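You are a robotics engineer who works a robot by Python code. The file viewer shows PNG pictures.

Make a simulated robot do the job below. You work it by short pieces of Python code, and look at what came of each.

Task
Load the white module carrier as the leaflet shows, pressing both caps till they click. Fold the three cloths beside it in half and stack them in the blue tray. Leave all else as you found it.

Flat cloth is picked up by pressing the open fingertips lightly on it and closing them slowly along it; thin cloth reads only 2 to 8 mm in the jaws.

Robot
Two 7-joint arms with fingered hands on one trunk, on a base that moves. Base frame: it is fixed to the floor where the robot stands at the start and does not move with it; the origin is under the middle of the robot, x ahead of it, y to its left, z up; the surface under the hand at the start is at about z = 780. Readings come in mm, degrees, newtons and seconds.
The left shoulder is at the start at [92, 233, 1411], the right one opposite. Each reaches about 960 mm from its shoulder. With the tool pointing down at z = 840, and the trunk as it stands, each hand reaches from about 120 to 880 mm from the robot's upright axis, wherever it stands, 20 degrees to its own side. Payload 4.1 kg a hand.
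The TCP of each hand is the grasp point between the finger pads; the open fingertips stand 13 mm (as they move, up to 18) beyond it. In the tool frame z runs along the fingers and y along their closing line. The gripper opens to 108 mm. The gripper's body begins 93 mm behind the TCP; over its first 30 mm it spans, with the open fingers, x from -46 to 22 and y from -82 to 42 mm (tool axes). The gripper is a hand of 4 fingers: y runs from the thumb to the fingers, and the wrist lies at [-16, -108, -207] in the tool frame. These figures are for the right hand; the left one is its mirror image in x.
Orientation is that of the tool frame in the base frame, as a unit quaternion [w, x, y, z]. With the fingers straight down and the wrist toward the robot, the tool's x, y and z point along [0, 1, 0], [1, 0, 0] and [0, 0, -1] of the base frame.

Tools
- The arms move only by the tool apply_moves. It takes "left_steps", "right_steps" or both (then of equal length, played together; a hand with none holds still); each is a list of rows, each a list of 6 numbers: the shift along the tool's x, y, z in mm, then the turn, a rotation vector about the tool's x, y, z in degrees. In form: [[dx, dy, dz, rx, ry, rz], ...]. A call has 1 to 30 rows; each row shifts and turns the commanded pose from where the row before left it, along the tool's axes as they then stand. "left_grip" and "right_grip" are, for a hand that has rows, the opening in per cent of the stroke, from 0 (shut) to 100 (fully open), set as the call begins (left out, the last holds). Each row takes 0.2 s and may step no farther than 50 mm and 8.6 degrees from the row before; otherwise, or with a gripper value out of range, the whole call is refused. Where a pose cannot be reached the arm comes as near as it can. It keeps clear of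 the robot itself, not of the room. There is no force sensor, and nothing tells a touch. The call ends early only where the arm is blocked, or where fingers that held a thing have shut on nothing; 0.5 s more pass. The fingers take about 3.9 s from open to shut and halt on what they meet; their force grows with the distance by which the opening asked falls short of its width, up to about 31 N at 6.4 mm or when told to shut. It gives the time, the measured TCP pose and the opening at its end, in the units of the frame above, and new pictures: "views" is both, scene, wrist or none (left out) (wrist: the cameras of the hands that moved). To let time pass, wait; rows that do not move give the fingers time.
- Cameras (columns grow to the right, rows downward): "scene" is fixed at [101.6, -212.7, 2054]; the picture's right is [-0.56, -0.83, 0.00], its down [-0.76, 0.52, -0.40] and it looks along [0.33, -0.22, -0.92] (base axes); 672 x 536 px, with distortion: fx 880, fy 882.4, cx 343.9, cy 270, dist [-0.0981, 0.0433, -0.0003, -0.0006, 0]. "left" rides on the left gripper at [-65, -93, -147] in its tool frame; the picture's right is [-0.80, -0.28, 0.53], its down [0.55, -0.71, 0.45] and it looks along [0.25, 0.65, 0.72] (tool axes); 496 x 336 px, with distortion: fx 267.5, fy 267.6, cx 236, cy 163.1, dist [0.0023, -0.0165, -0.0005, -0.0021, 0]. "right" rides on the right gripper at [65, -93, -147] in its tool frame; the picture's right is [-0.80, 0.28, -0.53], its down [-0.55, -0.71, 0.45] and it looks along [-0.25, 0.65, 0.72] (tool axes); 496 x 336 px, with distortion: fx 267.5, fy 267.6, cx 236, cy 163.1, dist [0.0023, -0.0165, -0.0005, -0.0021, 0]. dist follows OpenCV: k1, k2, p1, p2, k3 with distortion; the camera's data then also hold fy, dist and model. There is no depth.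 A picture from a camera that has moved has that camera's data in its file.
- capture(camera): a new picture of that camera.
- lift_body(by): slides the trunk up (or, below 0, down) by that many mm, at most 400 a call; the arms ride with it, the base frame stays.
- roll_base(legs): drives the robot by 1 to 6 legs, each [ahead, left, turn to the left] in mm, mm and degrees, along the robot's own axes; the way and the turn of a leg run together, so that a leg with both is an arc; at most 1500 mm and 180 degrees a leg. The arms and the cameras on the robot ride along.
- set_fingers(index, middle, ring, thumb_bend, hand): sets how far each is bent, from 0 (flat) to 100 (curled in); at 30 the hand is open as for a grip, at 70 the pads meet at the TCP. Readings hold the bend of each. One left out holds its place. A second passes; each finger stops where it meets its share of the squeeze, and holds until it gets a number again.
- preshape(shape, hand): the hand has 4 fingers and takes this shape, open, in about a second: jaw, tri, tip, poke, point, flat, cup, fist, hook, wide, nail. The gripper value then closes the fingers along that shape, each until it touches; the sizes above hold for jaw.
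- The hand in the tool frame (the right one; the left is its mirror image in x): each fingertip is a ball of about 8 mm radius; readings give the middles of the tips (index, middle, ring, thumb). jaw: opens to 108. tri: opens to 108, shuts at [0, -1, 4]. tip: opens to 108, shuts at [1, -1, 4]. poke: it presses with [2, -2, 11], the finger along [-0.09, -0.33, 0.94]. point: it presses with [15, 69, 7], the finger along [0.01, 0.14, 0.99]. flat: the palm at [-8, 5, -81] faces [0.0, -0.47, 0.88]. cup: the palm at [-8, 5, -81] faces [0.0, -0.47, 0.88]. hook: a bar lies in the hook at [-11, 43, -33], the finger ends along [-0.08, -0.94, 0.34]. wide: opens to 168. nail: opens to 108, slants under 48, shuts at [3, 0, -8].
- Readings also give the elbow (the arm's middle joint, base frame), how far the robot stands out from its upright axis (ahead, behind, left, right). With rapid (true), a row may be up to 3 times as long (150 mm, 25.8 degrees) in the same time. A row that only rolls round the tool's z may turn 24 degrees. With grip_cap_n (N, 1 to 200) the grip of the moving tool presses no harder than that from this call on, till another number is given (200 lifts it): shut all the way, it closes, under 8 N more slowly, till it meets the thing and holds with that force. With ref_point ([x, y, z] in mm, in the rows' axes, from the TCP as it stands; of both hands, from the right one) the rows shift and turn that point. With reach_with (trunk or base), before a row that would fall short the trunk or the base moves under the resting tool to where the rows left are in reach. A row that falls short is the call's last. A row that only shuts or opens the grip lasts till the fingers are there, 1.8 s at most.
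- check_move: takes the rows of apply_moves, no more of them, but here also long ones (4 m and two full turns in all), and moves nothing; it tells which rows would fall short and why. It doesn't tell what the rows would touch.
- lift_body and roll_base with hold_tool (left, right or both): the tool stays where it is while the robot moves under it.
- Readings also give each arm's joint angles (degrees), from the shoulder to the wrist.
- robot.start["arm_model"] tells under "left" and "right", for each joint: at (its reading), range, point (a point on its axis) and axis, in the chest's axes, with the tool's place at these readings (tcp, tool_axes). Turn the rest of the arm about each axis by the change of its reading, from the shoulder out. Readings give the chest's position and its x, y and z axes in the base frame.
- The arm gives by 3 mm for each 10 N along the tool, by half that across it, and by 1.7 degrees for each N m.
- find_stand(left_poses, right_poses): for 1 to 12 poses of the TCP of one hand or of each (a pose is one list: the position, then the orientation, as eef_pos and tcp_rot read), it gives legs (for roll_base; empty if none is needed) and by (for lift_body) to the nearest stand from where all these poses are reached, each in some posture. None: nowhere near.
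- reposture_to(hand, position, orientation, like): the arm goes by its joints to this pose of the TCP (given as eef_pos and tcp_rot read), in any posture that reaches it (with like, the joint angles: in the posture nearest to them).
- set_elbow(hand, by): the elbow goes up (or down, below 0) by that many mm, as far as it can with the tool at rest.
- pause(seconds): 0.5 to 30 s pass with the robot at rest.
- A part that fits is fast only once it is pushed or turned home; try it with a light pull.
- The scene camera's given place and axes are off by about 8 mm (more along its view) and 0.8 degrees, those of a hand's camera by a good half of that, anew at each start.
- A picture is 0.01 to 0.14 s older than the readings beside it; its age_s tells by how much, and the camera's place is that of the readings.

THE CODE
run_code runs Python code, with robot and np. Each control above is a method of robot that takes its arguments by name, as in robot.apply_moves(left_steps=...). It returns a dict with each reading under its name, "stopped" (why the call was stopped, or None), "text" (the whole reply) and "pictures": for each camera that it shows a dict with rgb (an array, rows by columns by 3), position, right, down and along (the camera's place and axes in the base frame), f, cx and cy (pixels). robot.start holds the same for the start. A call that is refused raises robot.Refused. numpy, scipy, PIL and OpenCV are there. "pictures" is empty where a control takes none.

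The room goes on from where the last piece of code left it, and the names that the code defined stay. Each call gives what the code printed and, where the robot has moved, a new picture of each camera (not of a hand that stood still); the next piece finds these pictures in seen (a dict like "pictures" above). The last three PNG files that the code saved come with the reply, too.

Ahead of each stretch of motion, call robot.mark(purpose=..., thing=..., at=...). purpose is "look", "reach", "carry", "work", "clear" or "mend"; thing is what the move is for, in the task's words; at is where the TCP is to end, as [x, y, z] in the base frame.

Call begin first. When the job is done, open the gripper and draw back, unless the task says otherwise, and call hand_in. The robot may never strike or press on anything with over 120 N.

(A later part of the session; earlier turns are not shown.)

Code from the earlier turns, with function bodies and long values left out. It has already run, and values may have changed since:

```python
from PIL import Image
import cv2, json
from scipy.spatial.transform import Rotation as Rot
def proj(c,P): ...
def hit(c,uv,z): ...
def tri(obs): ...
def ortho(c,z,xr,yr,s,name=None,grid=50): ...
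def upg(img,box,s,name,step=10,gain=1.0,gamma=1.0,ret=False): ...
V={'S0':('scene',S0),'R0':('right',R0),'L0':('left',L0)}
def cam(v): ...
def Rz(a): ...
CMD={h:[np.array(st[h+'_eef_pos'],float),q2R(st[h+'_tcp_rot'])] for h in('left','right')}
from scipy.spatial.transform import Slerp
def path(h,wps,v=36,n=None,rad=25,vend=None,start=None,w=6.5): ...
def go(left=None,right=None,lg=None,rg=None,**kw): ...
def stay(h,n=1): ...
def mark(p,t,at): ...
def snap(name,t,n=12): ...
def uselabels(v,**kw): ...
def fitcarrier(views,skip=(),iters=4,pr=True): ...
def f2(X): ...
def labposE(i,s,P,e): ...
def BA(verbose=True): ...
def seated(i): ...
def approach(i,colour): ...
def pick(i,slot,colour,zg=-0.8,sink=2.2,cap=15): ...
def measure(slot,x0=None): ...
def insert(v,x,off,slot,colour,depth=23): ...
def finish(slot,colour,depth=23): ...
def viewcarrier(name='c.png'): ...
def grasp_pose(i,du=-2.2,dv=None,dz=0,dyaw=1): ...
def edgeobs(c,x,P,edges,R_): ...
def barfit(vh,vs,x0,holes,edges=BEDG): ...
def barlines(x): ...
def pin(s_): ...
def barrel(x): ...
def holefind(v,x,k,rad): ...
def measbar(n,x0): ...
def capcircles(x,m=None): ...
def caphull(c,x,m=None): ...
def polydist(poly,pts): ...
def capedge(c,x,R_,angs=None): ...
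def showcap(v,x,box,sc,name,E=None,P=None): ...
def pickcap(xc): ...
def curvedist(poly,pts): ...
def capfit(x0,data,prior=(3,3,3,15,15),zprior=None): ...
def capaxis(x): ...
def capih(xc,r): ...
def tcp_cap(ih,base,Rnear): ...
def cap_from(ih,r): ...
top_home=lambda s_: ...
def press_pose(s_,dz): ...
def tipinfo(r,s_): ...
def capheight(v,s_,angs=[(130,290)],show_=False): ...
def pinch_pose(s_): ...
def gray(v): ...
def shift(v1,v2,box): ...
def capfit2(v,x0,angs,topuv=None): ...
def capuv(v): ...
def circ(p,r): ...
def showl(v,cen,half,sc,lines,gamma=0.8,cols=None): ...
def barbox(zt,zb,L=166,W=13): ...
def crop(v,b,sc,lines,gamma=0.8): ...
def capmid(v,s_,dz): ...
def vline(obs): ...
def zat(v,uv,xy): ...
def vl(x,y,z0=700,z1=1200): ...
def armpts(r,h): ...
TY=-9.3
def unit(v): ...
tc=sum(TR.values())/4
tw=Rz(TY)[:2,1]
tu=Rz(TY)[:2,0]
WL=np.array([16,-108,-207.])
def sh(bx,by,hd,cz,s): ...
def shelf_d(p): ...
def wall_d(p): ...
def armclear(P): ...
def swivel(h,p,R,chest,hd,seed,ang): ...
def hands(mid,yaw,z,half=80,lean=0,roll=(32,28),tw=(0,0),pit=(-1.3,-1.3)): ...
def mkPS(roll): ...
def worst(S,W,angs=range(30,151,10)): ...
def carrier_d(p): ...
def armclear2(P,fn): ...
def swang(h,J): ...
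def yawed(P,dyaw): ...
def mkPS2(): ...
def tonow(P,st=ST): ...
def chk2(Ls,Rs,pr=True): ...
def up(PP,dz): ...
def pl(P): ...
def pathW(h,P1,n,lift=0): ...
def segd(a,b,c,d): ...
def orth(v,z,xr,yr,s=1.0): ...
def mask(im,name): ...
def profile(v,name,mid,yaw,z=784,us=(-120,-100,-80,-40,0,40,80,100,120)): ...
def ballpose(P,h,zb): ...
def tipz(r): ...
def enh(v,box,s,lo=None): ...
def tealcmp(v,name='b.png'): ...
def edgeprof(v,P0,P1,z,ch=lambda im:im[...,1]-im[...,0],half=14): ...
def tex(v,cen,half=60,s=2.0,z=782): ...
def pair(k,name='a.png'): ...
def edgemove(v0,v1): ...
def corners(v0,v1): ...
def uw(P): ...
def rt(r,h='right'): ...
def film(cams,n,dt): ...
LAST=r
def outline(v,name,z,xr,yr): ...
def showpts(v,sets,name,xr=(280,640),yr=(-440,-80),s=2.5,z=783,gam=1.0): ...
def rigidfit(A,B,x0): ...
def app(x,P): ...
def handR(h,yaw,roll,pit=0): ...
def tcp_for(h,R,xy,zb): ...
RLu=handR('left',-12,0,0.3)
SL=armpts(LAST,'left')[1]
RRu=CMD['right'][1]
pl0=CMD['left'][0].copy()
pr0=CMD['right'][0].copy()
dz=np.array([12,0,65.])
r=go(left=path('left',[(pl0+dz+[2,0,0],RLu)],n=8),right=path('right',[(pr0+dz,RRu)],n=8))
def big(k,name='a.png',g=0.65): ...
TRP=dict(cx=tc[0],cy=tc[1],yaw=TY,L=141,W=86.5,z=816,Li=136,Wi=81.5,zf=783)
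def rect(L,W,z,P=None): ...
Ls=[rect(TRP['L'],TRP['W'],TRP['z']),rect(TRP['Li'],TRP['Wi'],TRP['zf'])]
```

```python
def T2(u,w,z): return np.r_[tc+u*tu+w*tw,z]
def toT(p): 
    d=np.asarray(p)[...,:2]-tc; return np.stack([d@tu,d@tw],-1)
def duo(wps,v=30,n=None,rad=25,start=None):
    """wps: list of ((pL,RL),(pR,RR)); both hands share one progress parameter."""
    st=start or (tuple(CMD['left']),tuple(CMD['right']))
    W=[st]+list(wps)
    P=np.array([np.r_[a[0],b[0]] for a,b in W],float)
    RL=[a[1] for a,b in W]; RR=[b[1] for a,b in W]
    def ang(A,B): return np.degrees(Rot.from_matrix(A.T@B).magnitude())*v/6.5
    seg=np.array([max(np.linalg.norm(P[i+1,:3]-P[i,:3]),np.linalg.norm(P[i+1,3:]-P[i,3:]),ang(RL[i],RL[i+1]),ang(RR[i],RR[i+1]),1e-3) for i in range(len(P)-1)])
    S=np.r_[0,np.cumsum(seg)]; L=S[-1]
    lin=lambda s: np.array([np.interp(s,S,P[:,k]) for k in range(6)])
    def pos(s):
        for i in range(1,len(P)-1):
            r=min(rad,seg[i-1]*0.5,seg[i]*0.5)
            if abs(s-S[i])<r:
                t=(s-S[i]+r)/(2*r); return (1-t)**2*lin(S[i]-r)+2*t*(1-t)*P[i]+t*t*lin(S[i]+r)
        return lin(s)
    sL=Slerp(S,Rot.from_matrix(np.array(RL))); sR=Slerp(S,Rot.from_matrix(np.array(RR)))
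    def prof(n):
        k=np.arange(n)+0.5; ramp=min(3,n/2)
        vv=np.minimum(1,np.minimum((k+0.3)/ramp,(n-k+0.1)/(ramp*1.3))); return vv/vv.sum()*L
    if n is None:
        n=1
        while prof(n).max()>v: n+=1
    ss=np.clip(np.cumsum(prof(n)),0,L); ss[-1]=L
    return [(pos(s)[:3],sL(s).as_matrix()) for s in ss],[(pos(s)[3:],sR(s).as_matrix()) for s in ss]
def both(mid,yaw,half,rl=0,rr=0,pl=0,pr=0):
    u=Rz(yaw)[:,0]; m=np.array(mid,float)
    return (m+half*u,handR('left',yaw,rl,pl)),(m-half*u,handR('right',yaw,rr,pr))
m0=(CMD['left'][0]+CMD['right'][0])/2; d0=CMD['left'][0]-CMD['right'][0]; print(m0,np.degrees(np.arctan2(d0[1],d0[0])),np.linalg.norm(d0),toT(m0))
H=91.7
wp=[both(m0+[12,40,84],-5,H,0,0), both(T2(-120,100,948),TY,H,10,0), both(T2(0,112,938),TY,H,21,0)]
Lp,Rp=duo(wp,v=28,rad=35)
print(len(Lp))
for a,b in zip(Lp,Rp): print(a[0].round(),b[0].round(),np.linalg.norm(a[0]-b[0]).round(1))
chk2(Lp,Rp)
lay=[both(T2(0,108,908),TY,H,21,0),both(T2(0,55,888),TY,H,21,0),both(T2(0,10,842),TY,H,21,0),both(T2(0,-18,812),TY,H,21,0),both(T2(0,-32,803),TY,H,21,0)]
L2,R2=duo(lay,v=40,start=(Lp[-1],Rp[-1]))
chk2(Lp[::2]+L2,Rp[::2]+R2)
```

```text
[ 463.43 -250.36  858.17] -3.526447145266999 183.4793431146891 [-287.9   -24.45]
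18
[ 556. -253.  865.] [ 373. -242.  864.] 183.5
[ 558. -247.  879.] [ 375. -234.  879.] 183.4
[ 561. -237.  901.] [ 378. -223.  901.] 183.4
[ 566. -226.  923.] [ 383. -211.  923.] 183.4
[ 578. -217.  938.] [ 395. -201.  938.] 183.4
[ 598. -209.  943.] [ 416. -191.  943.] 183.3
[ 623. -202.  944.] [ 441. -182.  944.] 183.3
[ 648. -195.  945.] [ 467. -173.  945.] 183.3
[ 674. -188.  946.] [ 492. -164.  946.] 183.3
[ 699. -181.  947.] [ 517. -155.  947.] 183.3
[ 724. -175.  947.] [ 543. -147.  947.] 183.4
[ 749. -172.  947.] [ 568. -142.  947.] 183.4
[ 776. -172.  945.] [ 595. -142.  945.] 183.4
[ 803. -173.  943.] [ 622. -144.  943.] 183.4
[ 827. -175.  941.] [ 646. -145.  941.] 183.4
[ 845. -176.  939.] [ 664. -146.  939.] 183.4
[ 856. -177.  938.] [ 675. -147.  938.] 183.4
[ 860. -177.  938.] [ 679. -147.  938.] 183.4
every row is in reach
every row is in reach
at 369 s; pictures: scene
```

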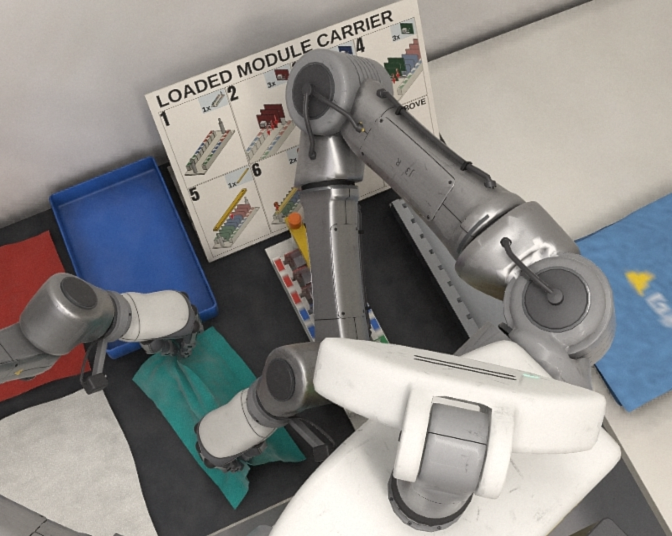

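```python
print(SL,WL)
print(armclear(armpts(LAST,'left')))
for p,R in Lp[::2]+L2[::2]:
    w=p+R@WL
    print(p.round(),w.round(),round(np.linalg.norm(w-SL)),round(worst(SL,w)),round(wall_d(w)-52))
```

```text
[ 159.36 -116.13 1235.31] [  16. -108. -207.]
59.62370738982145
[ 556. -253.  865.] [ 593. -151. 1072.] 465 43 273
[ 561. -237.  901.] [ 593. -133. 1108.] 452 45 276
[ 578. -217.  938.] [ 602. -111. 1145.] 452 47 270
[ 623. -202.  944.] [ 640.  -95. 1152.] 488 39 236
[ 674. -188.  946.] [ 682.  -80. 1153.] 530 32 197
[ 724. -175.  947.] [ 724.  -65. 1154.] 573 31 157
[ 776. -172.  945.] [ 762.  -60. 1150.] 611 40 121
[ 827. -175.  941.] [ 797.  -61. 1143.] 646 60 86
[ 856. -177.  938.] [ 816.  -61. 1138.] 666 77 67
[ 860. -178.  929.] [ 819.  -62. 1128.] 670 82 64
[ 854. -211.  896.] [ 813.  -95. 1095.] 669 97 64
[ 846. -265.  855.] [ 805. -149. 1054.] 671 126 64
[ 839. -303.  814.] [ 798. -187. 1013.] 680 158 64
[ 837. -319.  803.] [ 796. -203. 1002.] 683 171 64
at 369 s; pictures: none, as the robot has not moved
```

```python
mark('carry','teal cloth',Rp[-1][0])
r=go(left=Lp,right=Rp)
snap('S141','scene'); snap('R141','right'); snap('L141','left')
Image.fromarray(upg(V['S141'][1]['rgb'],np.array([0,0,672,536]),2,None,0,ret=True,gamma=0.8)).save('s.png')
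big(141)
print(r['left_elbow'],r['right_elbow'],r['left_joint angles'],r['right_joint angles'],armclear(armpts(r,'left')))
```

```text
left t 374.3 pos [ 859.4 -176.7  940.4] err [-0.69  0.34  2.4 ] roterr [ 0.29  0.5  -0.25] w 0.0 q [  89.   39. -116.   56.   -8.   46.   58.]
right t 374.3 pos [ 677.8 -144.2  936.8] err [-1.3  3.2 -1.2] roterr [ 0.45 -0.15 -0.35] w 0.0 q [ 112.   22. -128.   98.   56.   -1.   62.]
[509.0, 42.0, 1254.0] [577.0, -500.0, 1368.0] [89.0, 38.8, -116.2, 56.2, -7.5, 45.6, 57.8] [111.8, 21.5, -127.7, 97.5, 55.9, -1.2, 61.9] 76.8528356823455
at 374 s; pictures: scene, right, left, s.png, a.png
```

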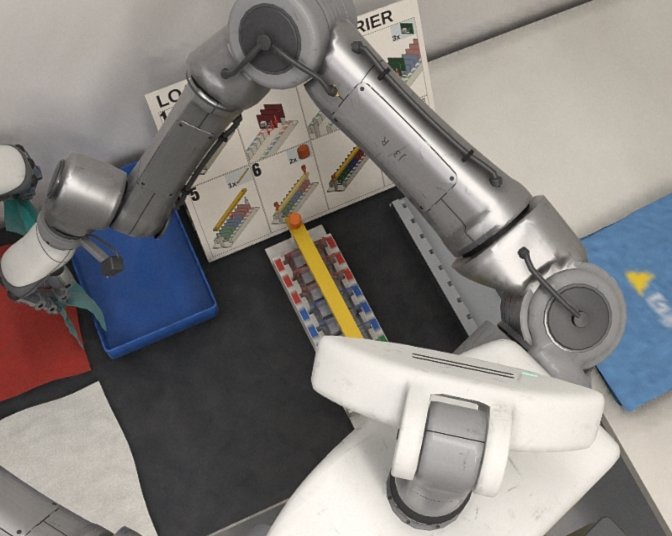

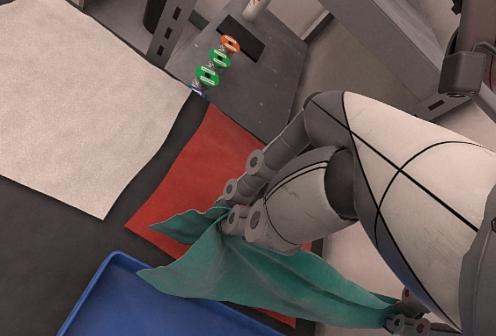

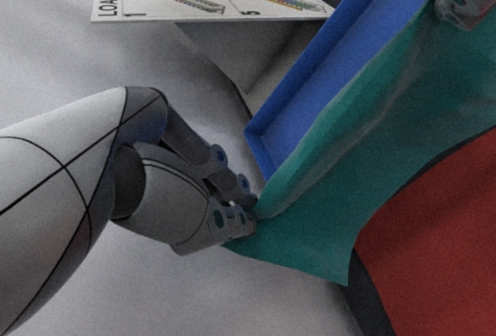

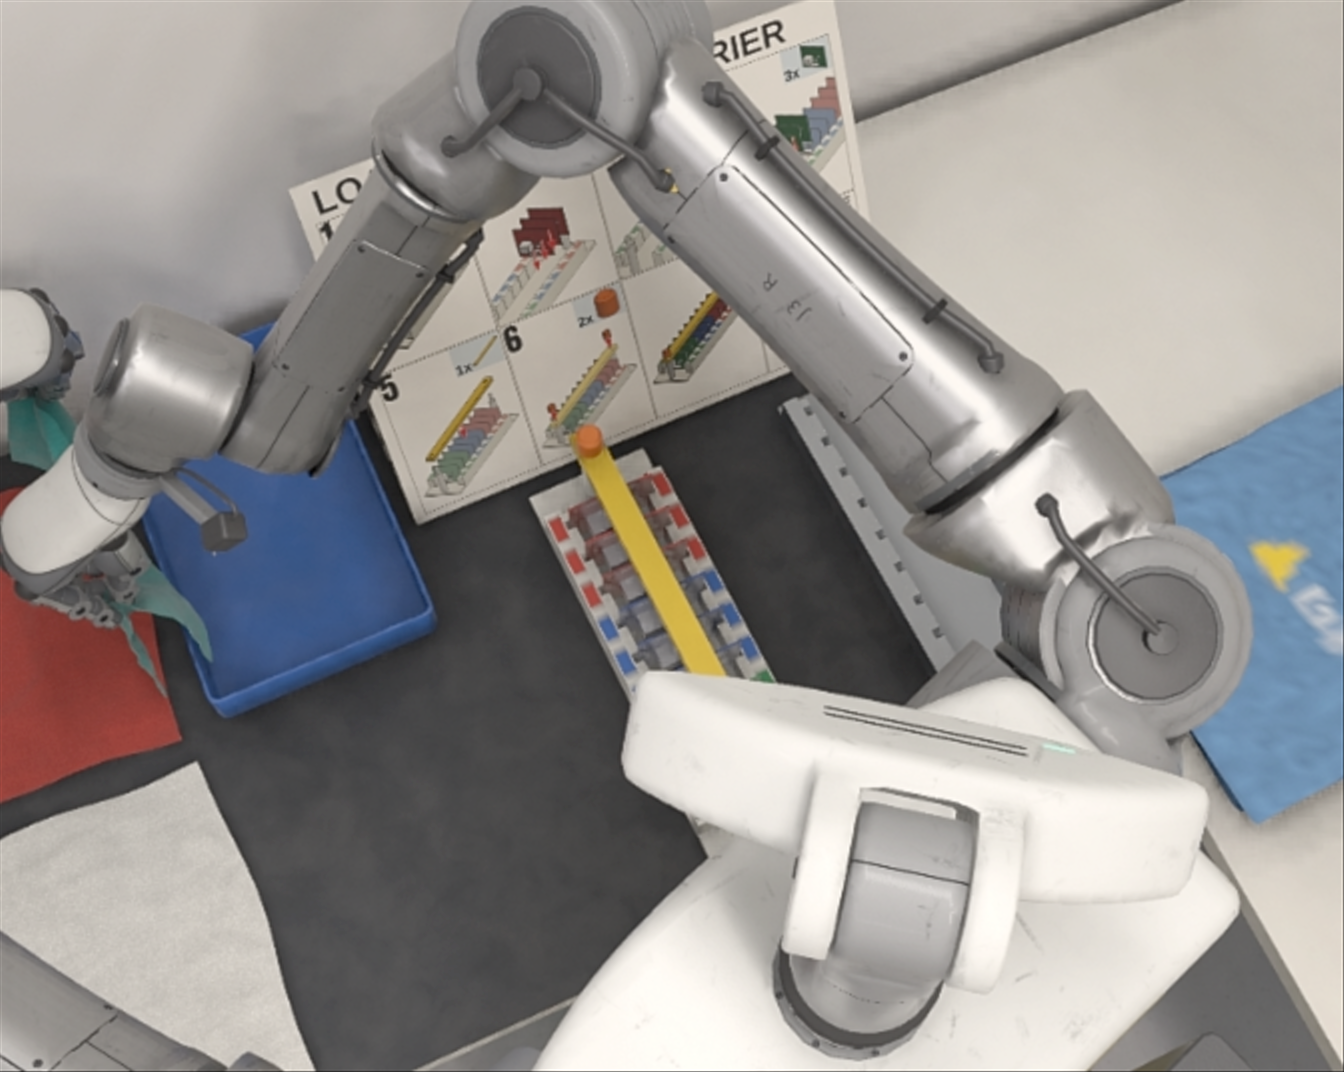

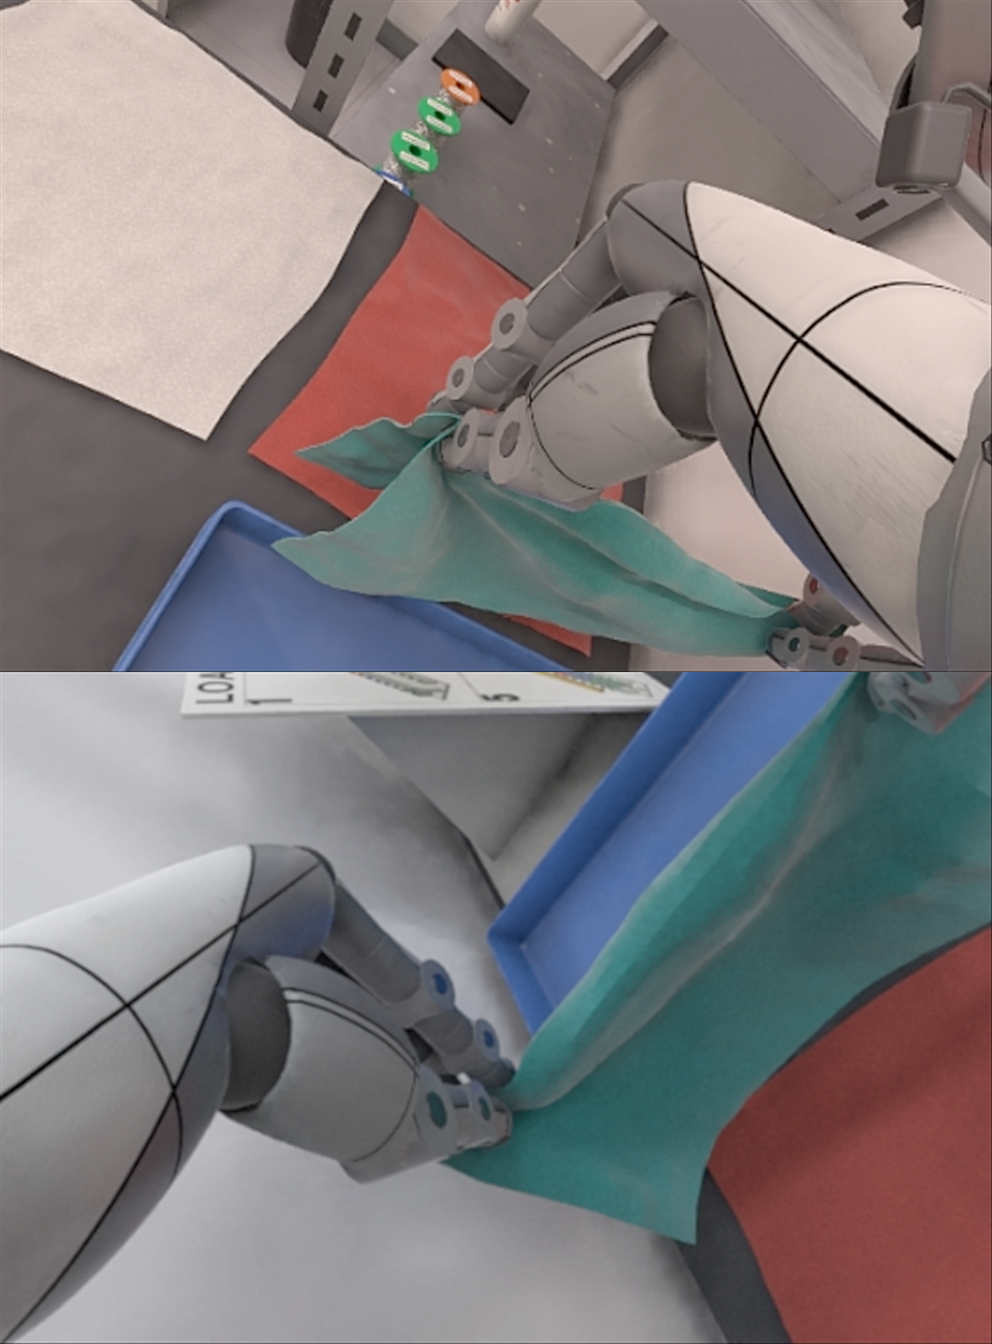

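```python
for nm,o in [('near right layer',{'S141':(106.5,330.5),'R141':(136,272.5)}),('near left layer',{'S141':(82.5,347.5),'R141':(147.5,227)}),('far left layer',{'S141':(21.5,235),'L141':(348,286)})]:
    try:
        p=tri([(cam(k),v) for k,v in o.items()])
        print(nm,p)
    except Exception as e: print(e)
```

```text
near right layer (array([ 644.53, -180.22,  835.84]), [array([-0.5, -0. ]), array([-0.8,  0.7])])
near left layer (array([ 640.52, -138.84,  835.36]), [array([0.1, 0. ]), array([ 0.1, -0.1])])
far left layer (array([ 895.58, -141.42,  786.61]), [array([-1.4, -4. ]), array([ 6.7, -2.4])])
at 374 s; pictures: none, as the robot has not moved
```

```python
pl=np.array(LAST['left_eef_pos'])
for z in [860,850,840,830,820]:
    p=hit(cam('L141'),(348,286),z); print(z,p.round(),toT(p).round(),np.linalg.norm(p-pl).round(),(proj(cam('S141'),p)*2).round())
lay=[both(T2(0,130,922),TY,H,21,0),both(T2(0,112,900),TY,H,21,0),both(T2(0,55,882),TY,H,21,0),both(T2(0,10,842),TY,H,21,0),both(T2(0,-16,814),TY,H,21,0),both(T2(0,-30,805),TY,H,21,0)]
L2,R2=duo(lay,v=13,rad=12)
print(len(L2)); chk2(L2,R2)
print(LAST['left_fingertips'],LAST['right_fingertips'])
```

```text
860 [ 864. -123.  860.] [ 87. 166.] 97.0 [  5. 463.]
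850 [ 869. -126.  850.] [ 92. 164.] 104.0 [ 10. 462.]
840 [ 875. -129.  840.] [ 98. 162.] 112.0 [ 15. 460.]
830 [ 880. -132.  830.] [104. 160.] 121.0 [ 19. 459.]
820 [ 885. -134.  820.] [110. 158.] 130.0 [ 24. 458.]
21
every row is in reach
[[-9.3, 4.2, 4.2], [9.3, 2.9, 4.5], [26.7, -0.9, 0.0], [-1.5, -7.6, 3.1]] [[10.2, 1.9, 4.2], [-10.9, 2.0, 2.8], [-27.3, 0.2, 1.1], [0.9, -6.4, 3.2]]
at 374 s; pictures: scene
```

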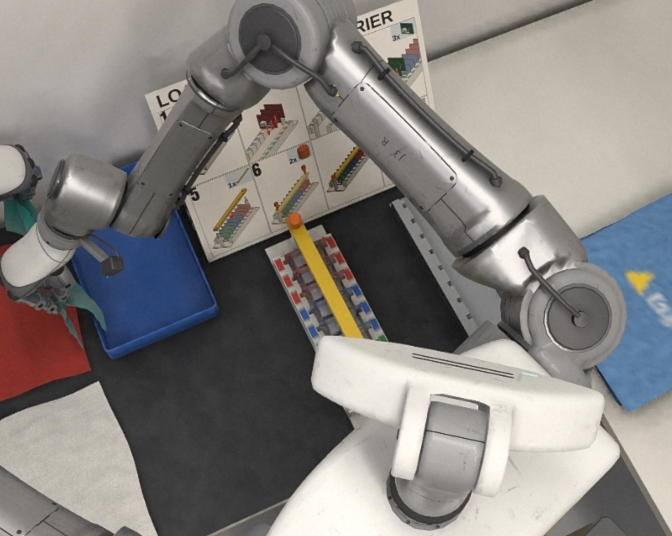

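```python
lay=[both(T2(3,130,922),TY,H,21,0),both(T2(3,112,900),TY,H,21,0),both(T2(3,55,882),TY,H,21,0),both(T2(3,10,846),TY,H,21,0),both(T2(3,-20,820),TY,H,21,0)]
L2,R2=duo(lay,v=14,rad=12)
mark('carry','teal cloth',R2[-1][0])
r=go(left=L2,right=R2)
def look(k,box=(0,100,340,400),sc=3):
    snap(f'S{k}','scene'); snap(f'R{k}','right'); snap(f'L{k}','left')
    Image.fromarray(upg(V[f'S{k}'][1]['rgb'],np.array(box),sc,None,0,ret=True,gamma=0.8)).save('s.png')
    big(k)
look(142)
print(r['left_elbow'],r['right_elbow'])
```

```text
left t 379.4 pos [ 842.  -306.8  822.8] err [0.28 0.99 2.8 ] roterr [ 0.29  0.5  -0.25] w 0.0 q [  81.   23. -115.   51.   -8.   33.   59.]
right t 379.4 pos [ 660.9 -275.5  820. ] err [0.17 2.65 0.  ] roterr [ 0.33 -0.14 -0.35] w 0.0 q [  87.   38. -119.  106.   35.  -13.   54.]
[531.0, -38.0, 1170.0] [601.0, -651.0, 1236.0]
at 379 s; pictures: scene, right, left, s.png, a.png
```

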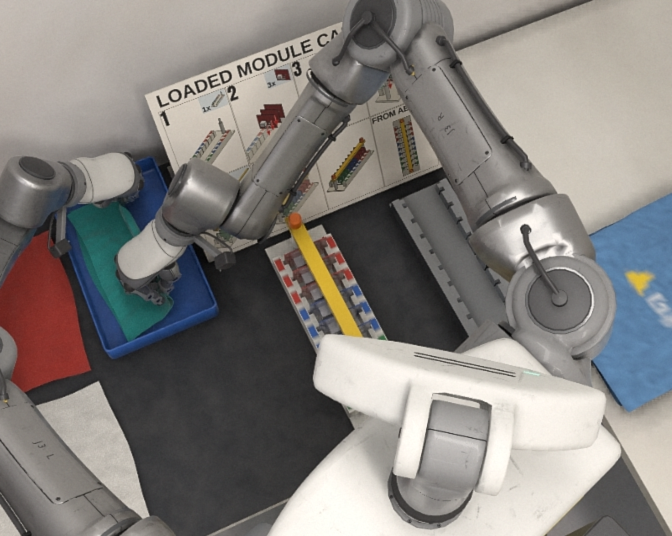

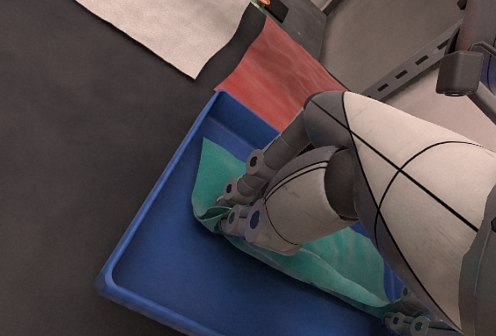

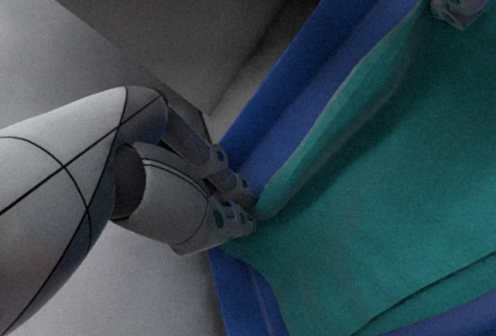

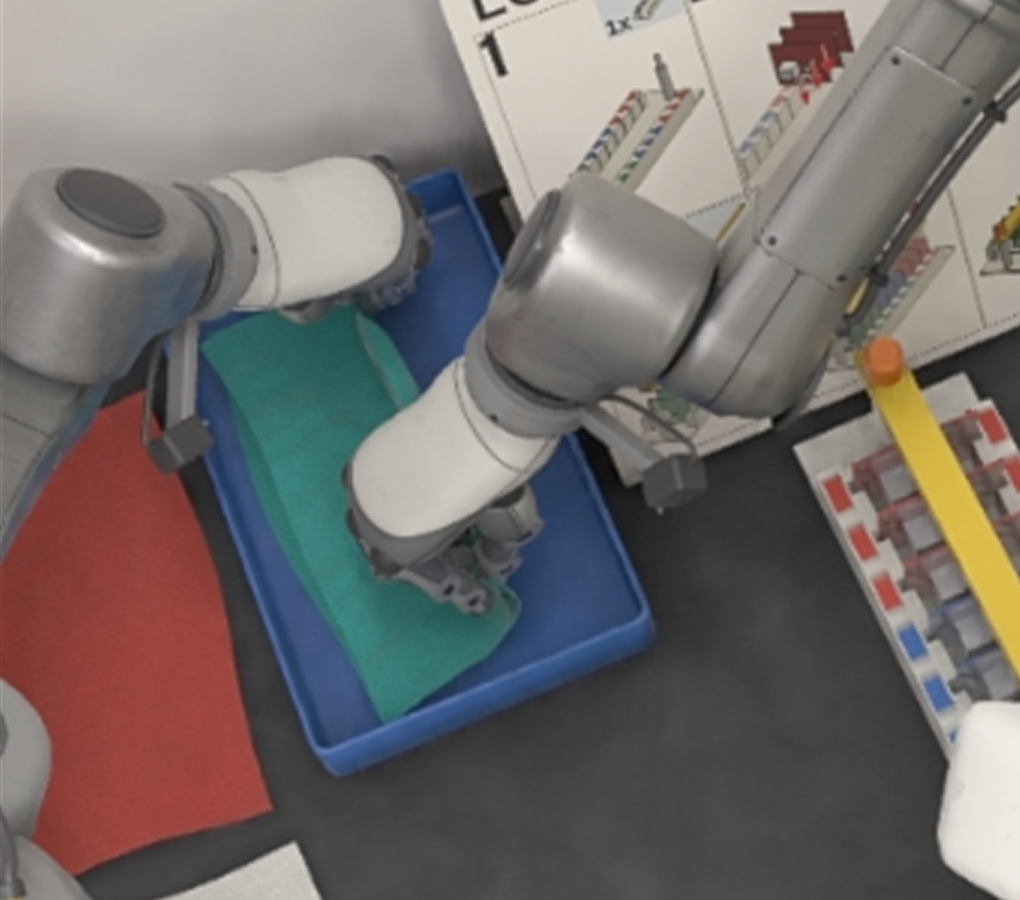

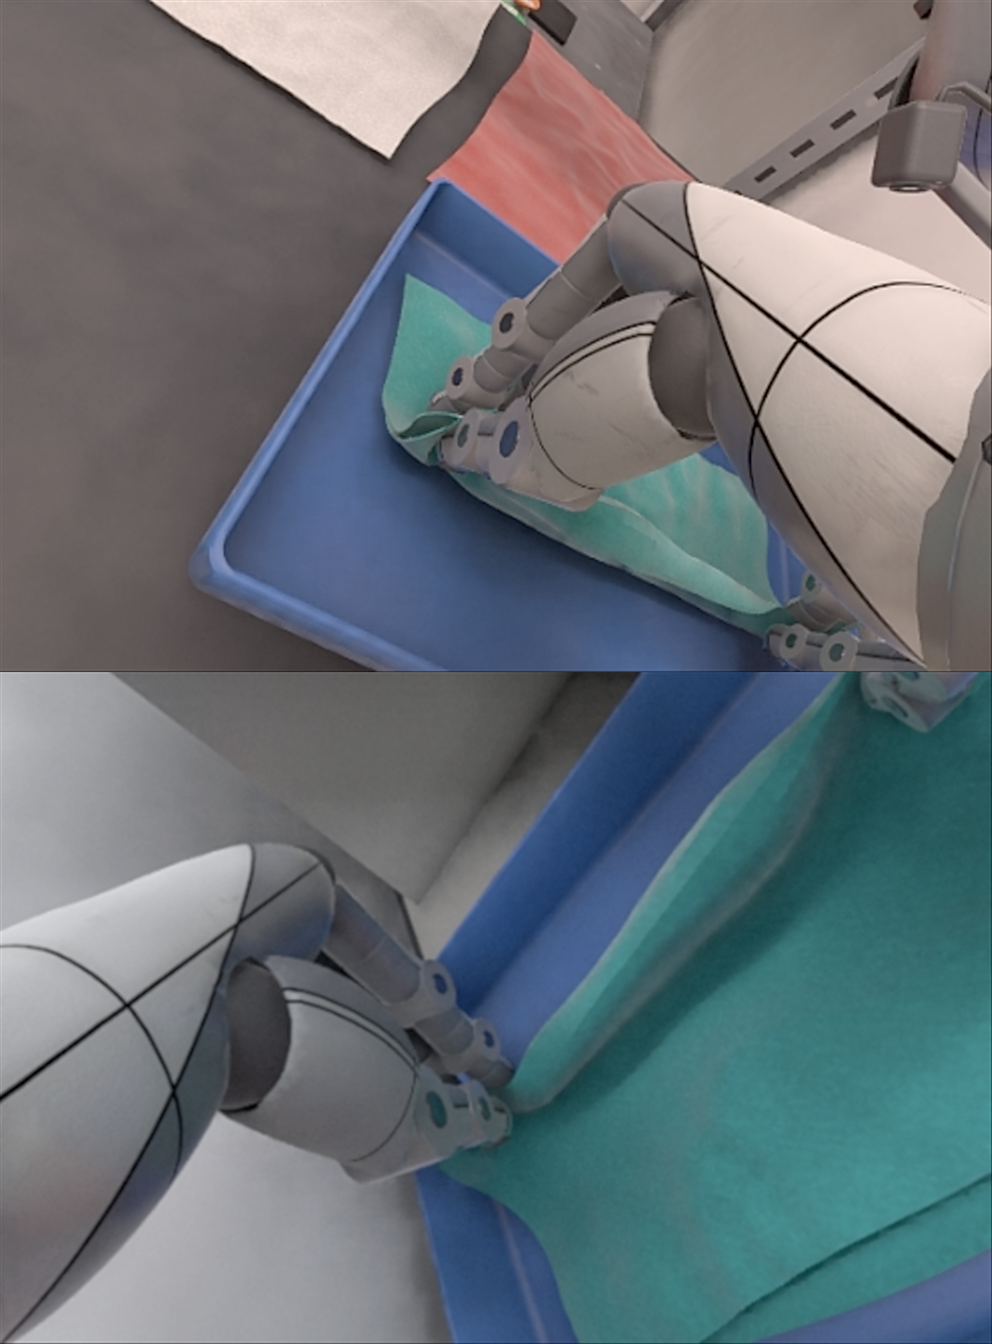

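```python
c=cam('S142')
for nm,uv in [('near corner',(385,722)),('far corner',(203,347)),('bottom edge mid',(265,520)),('top edge mid',(275,480)),('near fold end',(520,605))]:
    p=hit(c,(uv[0]/3,uv[1]/3+100),786); print(nm,toT(p).round())
print(tri([(c,(385/3,722/3+100)),(cam('R142'),(406/2,274/2))]))
Image.fromarray(crop('S142',(40,140,240,370),5,[rect(141,86.5,816),rect(136,81.5,783)])).save('s.png')
```

```text
near corner [-129.   53.]
far corner [115.  73.]
bottom edge mid [ 4. 74.]
top edge mid [23. 62.]
near fold end [-97. -32.]
(array([ 630.13, -199.7 ,  790.31]), [array([0.5, 0.6]), array([1.2, 0.1])])
at 379 s; pictures: s.png
```

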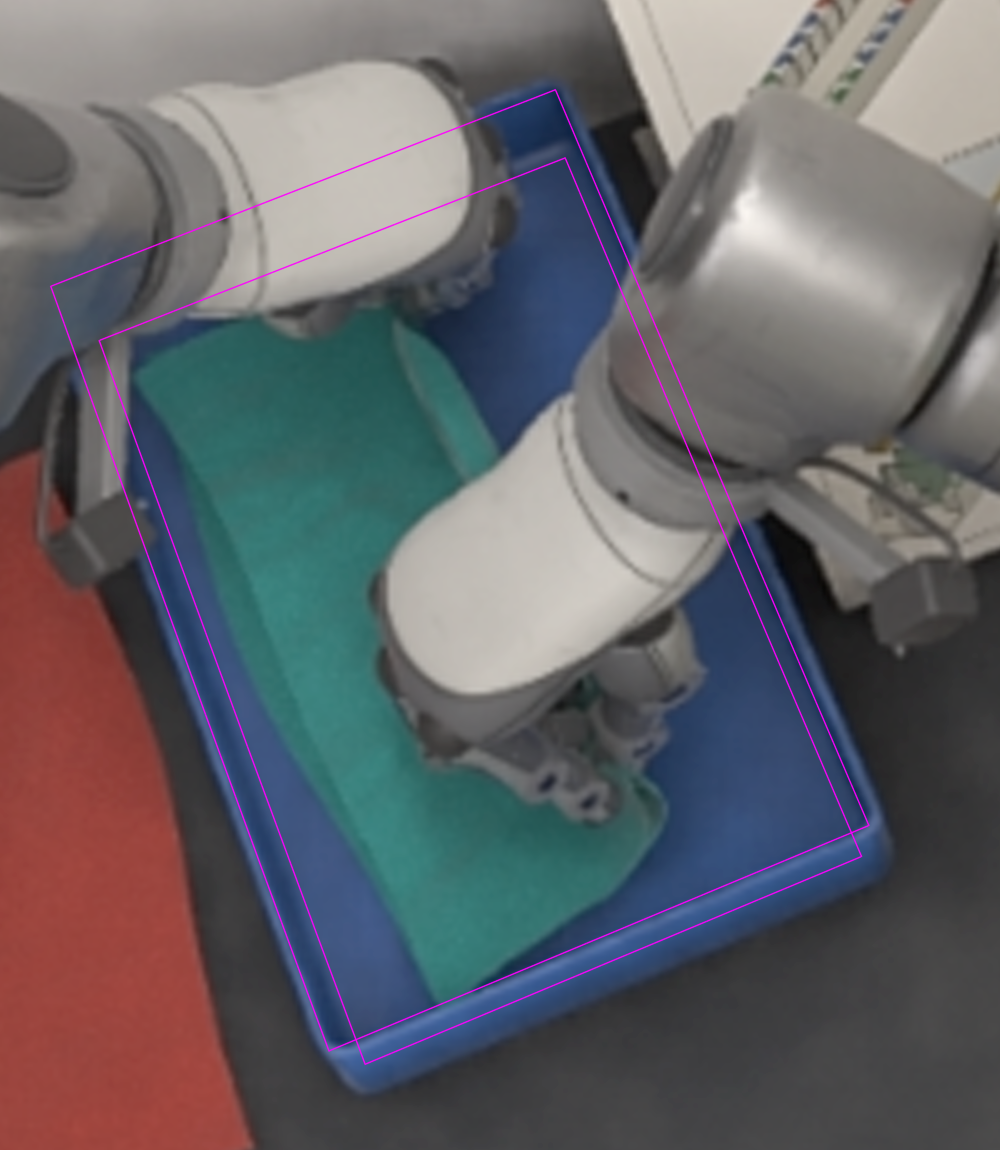

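```python
L2,R2=duo([both(T2(5,-30,807),TY,H,21,0)],n=3)
mark('carry','teal cloth',R2[-1][0])
r=go(left=L2,right=R2)
rel=[both(T2(5,-38,812),TY,H,21,0),both(T2(5,-48,828),TY,H,21,0),both(T2(0,-38,858),TY,H,21,0),both(T2(-25,20,925),TY,H,21,0)]
L3,R3=duo(rel[:2],n=4,rad=6); L4,R4=duo(rel[2:],v=30,rad=15,start=rel[1])
mark('clear','teal cloth',R4[-1][0])
r=go(left=stay('left',4)+L3+L4,right=stay('right',4)+R3+R4,lg=24,rg=24)
look(143)
```

```text
left t 380.5 pos [ 842.7 -317.3  809.6] err [0.62 0.68 2.6 ] roterr [ 0.29  0.37 -0.26] w 0.0 q [  80.   21. -115.   48.   -8.   34.   59.]
right t 380.5 pos [ 661.  -285.4  807.1] err [-0.09  2.94  0.1 ] roterr [ 0.33 -0.14 -0.35] w 0.0 q [  84.   39. -118.  105.   34.  -13.   53.]
left t 384.7 pos [ 819.4 -263.3  927.5] err [-1.16  0.49  2.5 ] roterr [ 0.29  0.5  -0.25] w 25.5 q [  92.   37. -117.   70.   -9.   32.   64.]
right t 384.7 pos [ 639.1 -230.8  924.9] err [-0.47  3.35 -0.1 ] roterr [ 0.45 -0.15 -0.35] w 26.4 q [ 103.   37. -120.  113.   42.  -13.   62.]
at 385 s; pictures: scene, right, left, s.png, a.png
```

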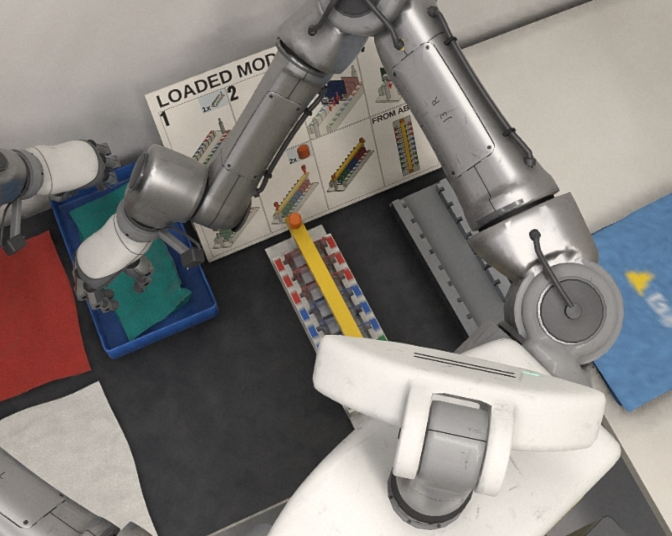

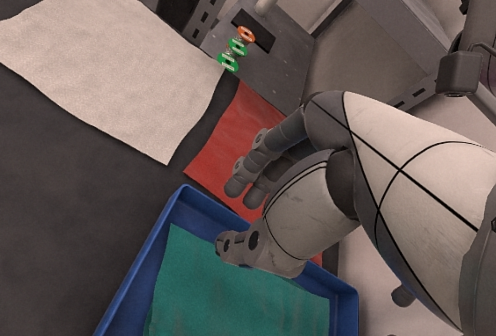

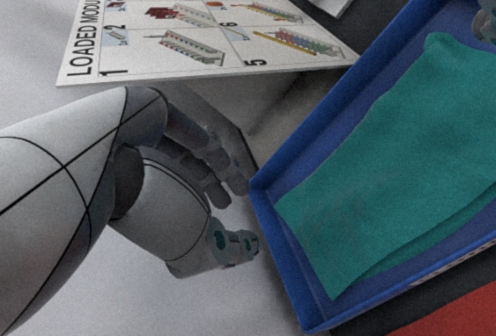

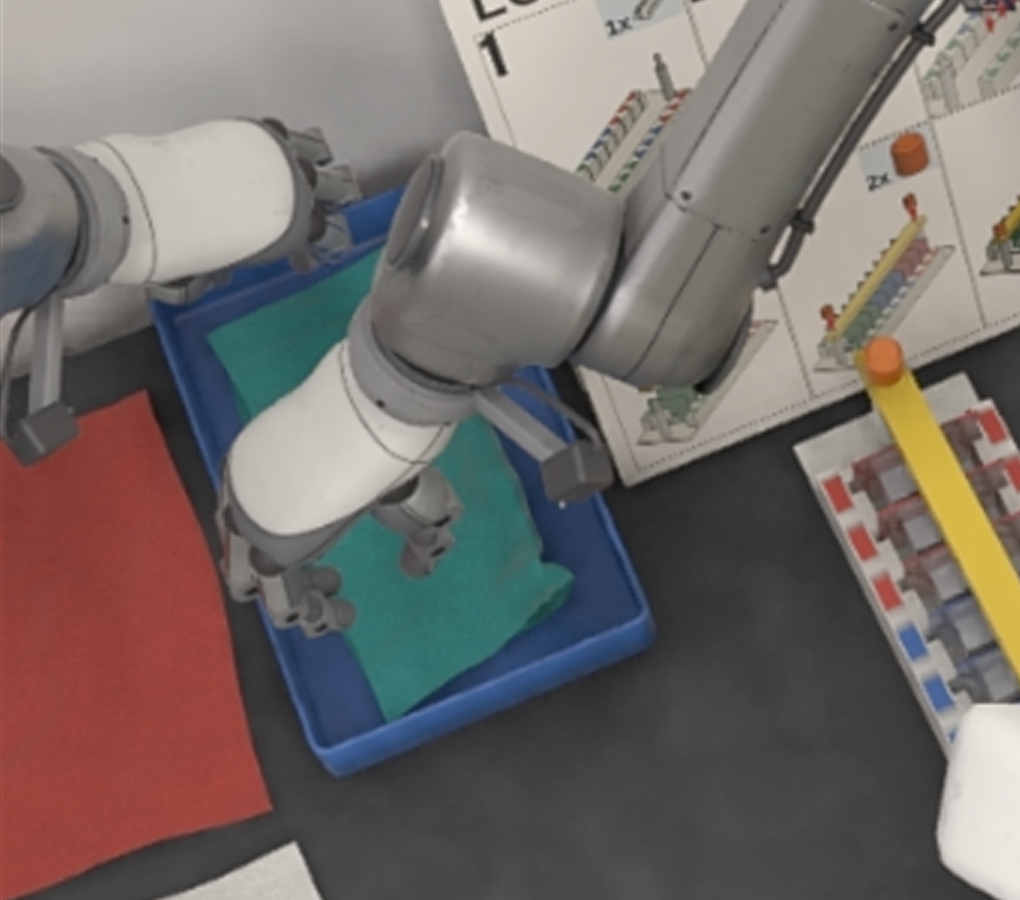

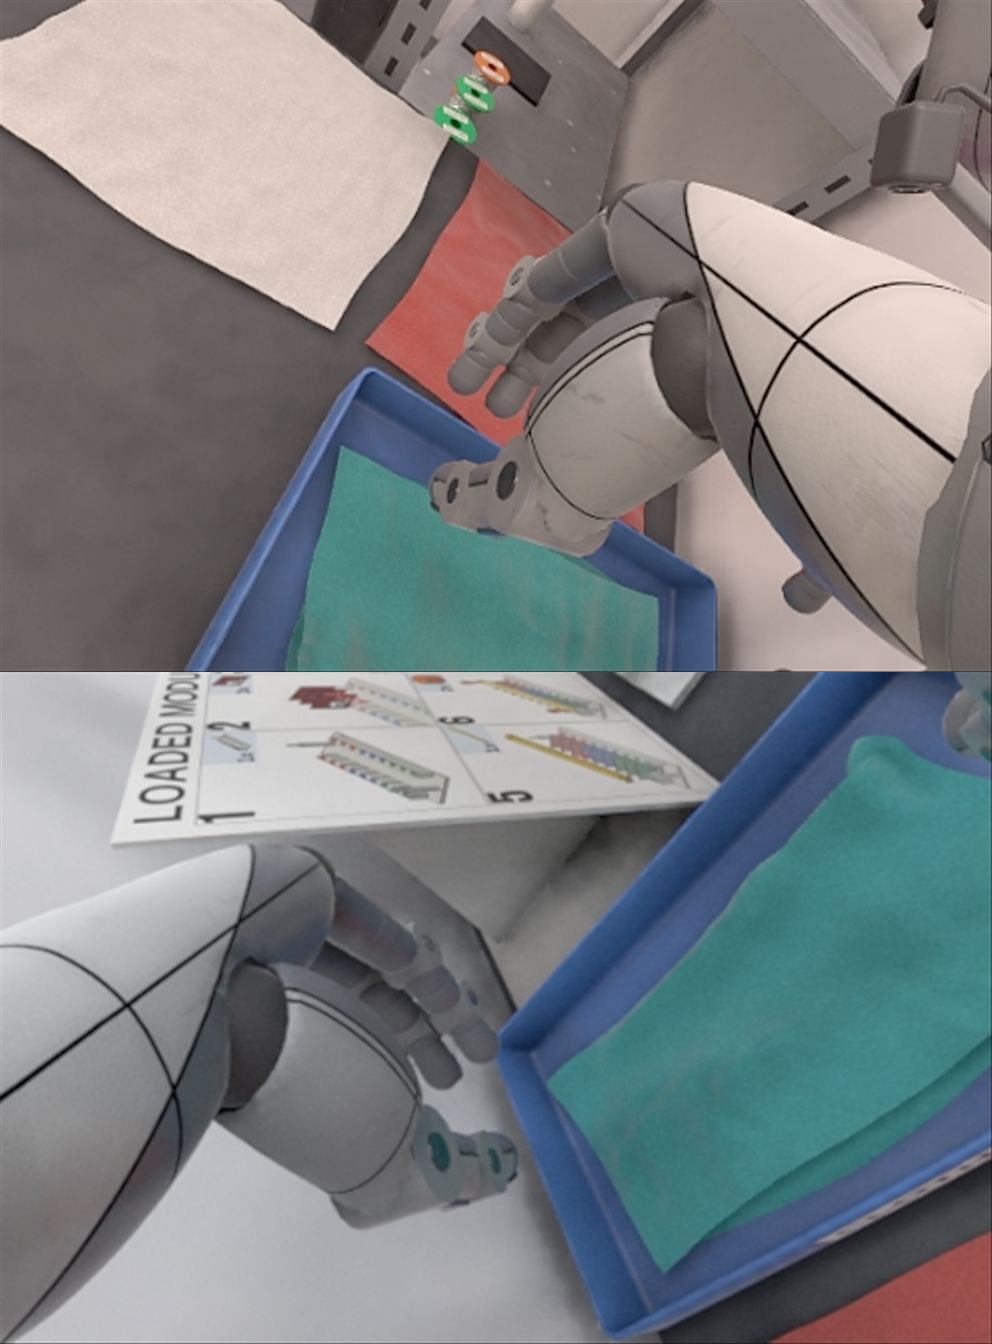

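```python
def trayview(v,z=786,sc=3,g=0.8):
    c=cam(v); us=np.arange(160,-160,-1/sc); ws=np.arange(110,-110,-1/sc)
    Wg,Ug=np.meshgrid(ws,us); P=np.stack([tc[0]+Ug*tu[0]+Wg*tw[0],tc[1]+Ug*tu[1]+Wg*tw[1],np.full_like(Ug,z)],-1).reshape(-1,3)
    uv=proj(c,P).reshape(len(us),len(ws),2).astype(np.float32)
    im=cv2.remap(np.asarray(V[v][1]['rgb']).astype(np.float32),uv[...,0],uv[...,1],cv2.INTER_CUBIC)
    im=(np.clip(im/255,0,1)**g*255).astype(np.uint8).copy()
    for w in range(-100,101,50): cv2.line(im,(int((110-w)*sc),0),(int((110-w)*sc),14),(255,255,0),1); cv2.putText(im,str(w),(int((110-w)*sc)+2,24),0,0.45,(255,255,0),1)
    for u in range(-150,151,50): cv2.line(im,(0,int((160-u)*sc)),(14,int((160-u)*sc)),(255,255,0),1); cv2.putText(im,str(u),(16,int((160-u)*sc)+4),0,0.45,(255,255,0),1)
    return im
Image.fromarray(np.hstack([trayview(v,sc=2.5) for v in ['S143','L143','R143']])).save('a.png')
print(robot.start['arm_model']['right'])
```

```text
{'at': [-45.51, 105.03, -11.64, 108.38, -44.4, -6.92, 141.2], 'range': [[-66.0, 170.0], [-23.0, 147.0], [-147.0, 147.0], [2.0, 144.0], [-164.0, 164.0], [-115.0, 115.0], [-172.0, 172.0]], 'point': [[65.4, -162.1, 0.9], [49.9, -233.7, 7.3], [46.7, -344.2, 38.6], [56.5, -609.6, 86.3], [116.6, -633.1, -3.0], [267.1, -565.8, -168.7], [300.4, -566.0, -212.5]], 'axis': [[-0.001, -0.9546, 0.298], [-0.703, 0.2126, 0.6787], [-0.0278, -0.9618, 0.2725], [0.8378, 0.1262, 0.5311], [0.5261, 0.0726, -0.8473], [0.4967, 0.7824, 0.3755], [0.6055, -0.0024, -0.7958]], 'slides': [False, False, False, False, False, False, False], 'tcp': [376.3, -550.4, -375.3], 'tool_axes': [[-0.0025, 1.0, -0.005], [1.0, 0.0025, 0.0046], [0.0047, -0.005, -1.0]]}
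at 385 s; pictures: a.png
```

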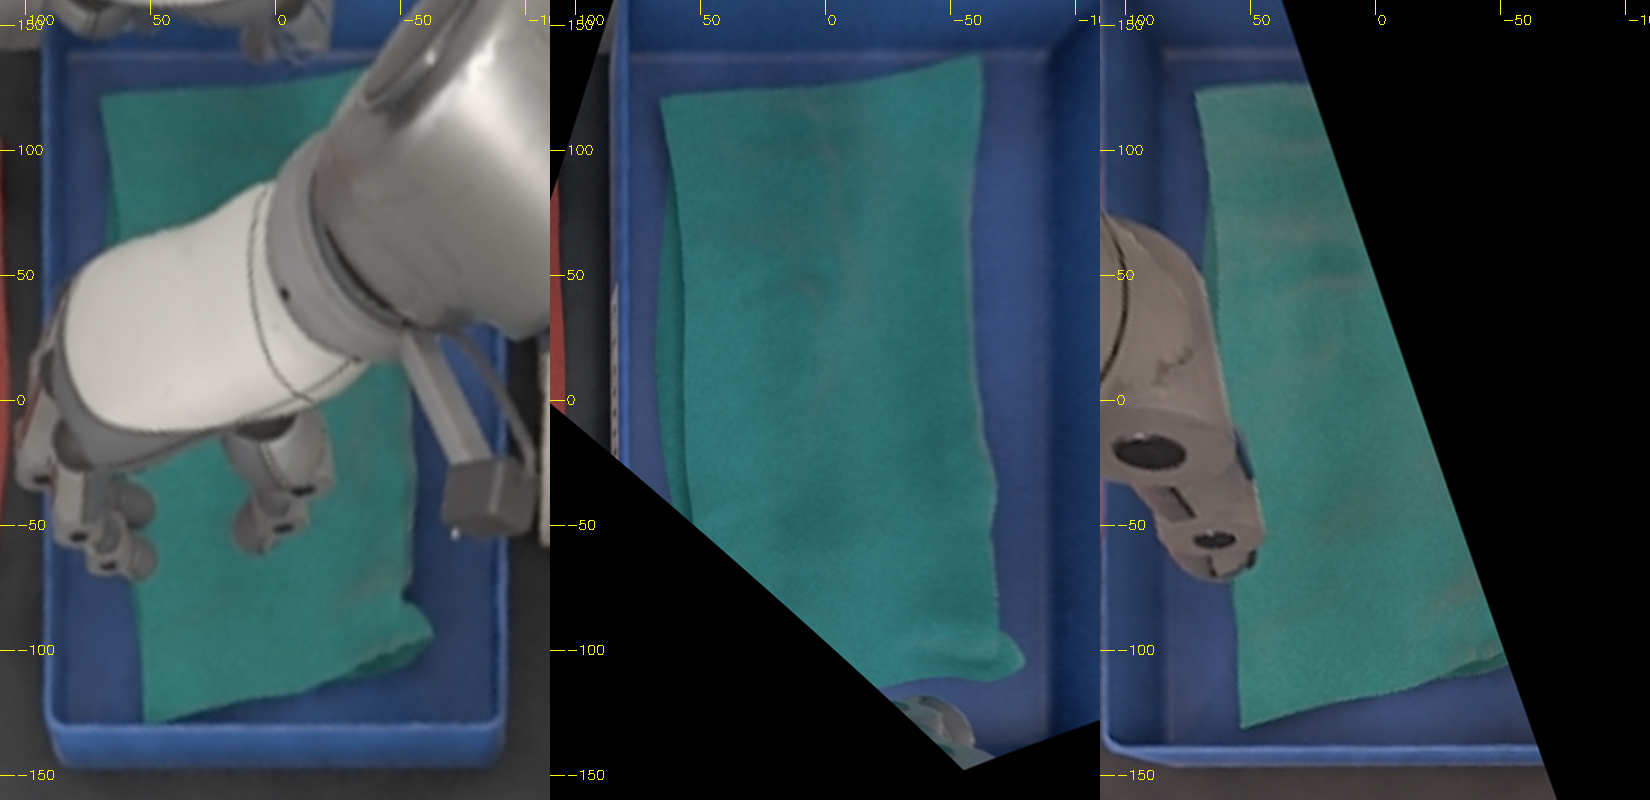

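```python
print(list(V.keys())[:60])
ims=[]
for v in ['S107','S112','S114']:
    ims.append(ortho(cam(v),783,(280,960),(-420,200),0.9,None))
Image.fromarray(np.hstack(ims)).save('a.png')
```

```text
['S0', 'R0', 'L0', 'R1', 'S1', 'R2', 'S2', 'R3', 'R4', 'R5', 'R6', 'S6', 'R7', 'S7', 'R8', 'R9', 'R10', 'S10', 'R11', 'R12', 'S12', 'R13', 'S13', 'R14', 'R15', 'R16', 'S16', 'R17', 'R18', 'R19', 'S19', 'R20', 'R21', 'R22', 'S22', 'R23', 'R24', 'R25', 'S25', 'R26', 'R27', 'R28', 'S28', 'R29', 'R30', 'R31', 'S31', 'R32', 'R33', 'R34', 'S34', 'R35', 'R36', 'R37', 'S37', 'R40', 'S40', 'R41', 'S41', 'R42']
at 385 s; pictures: a.png
```

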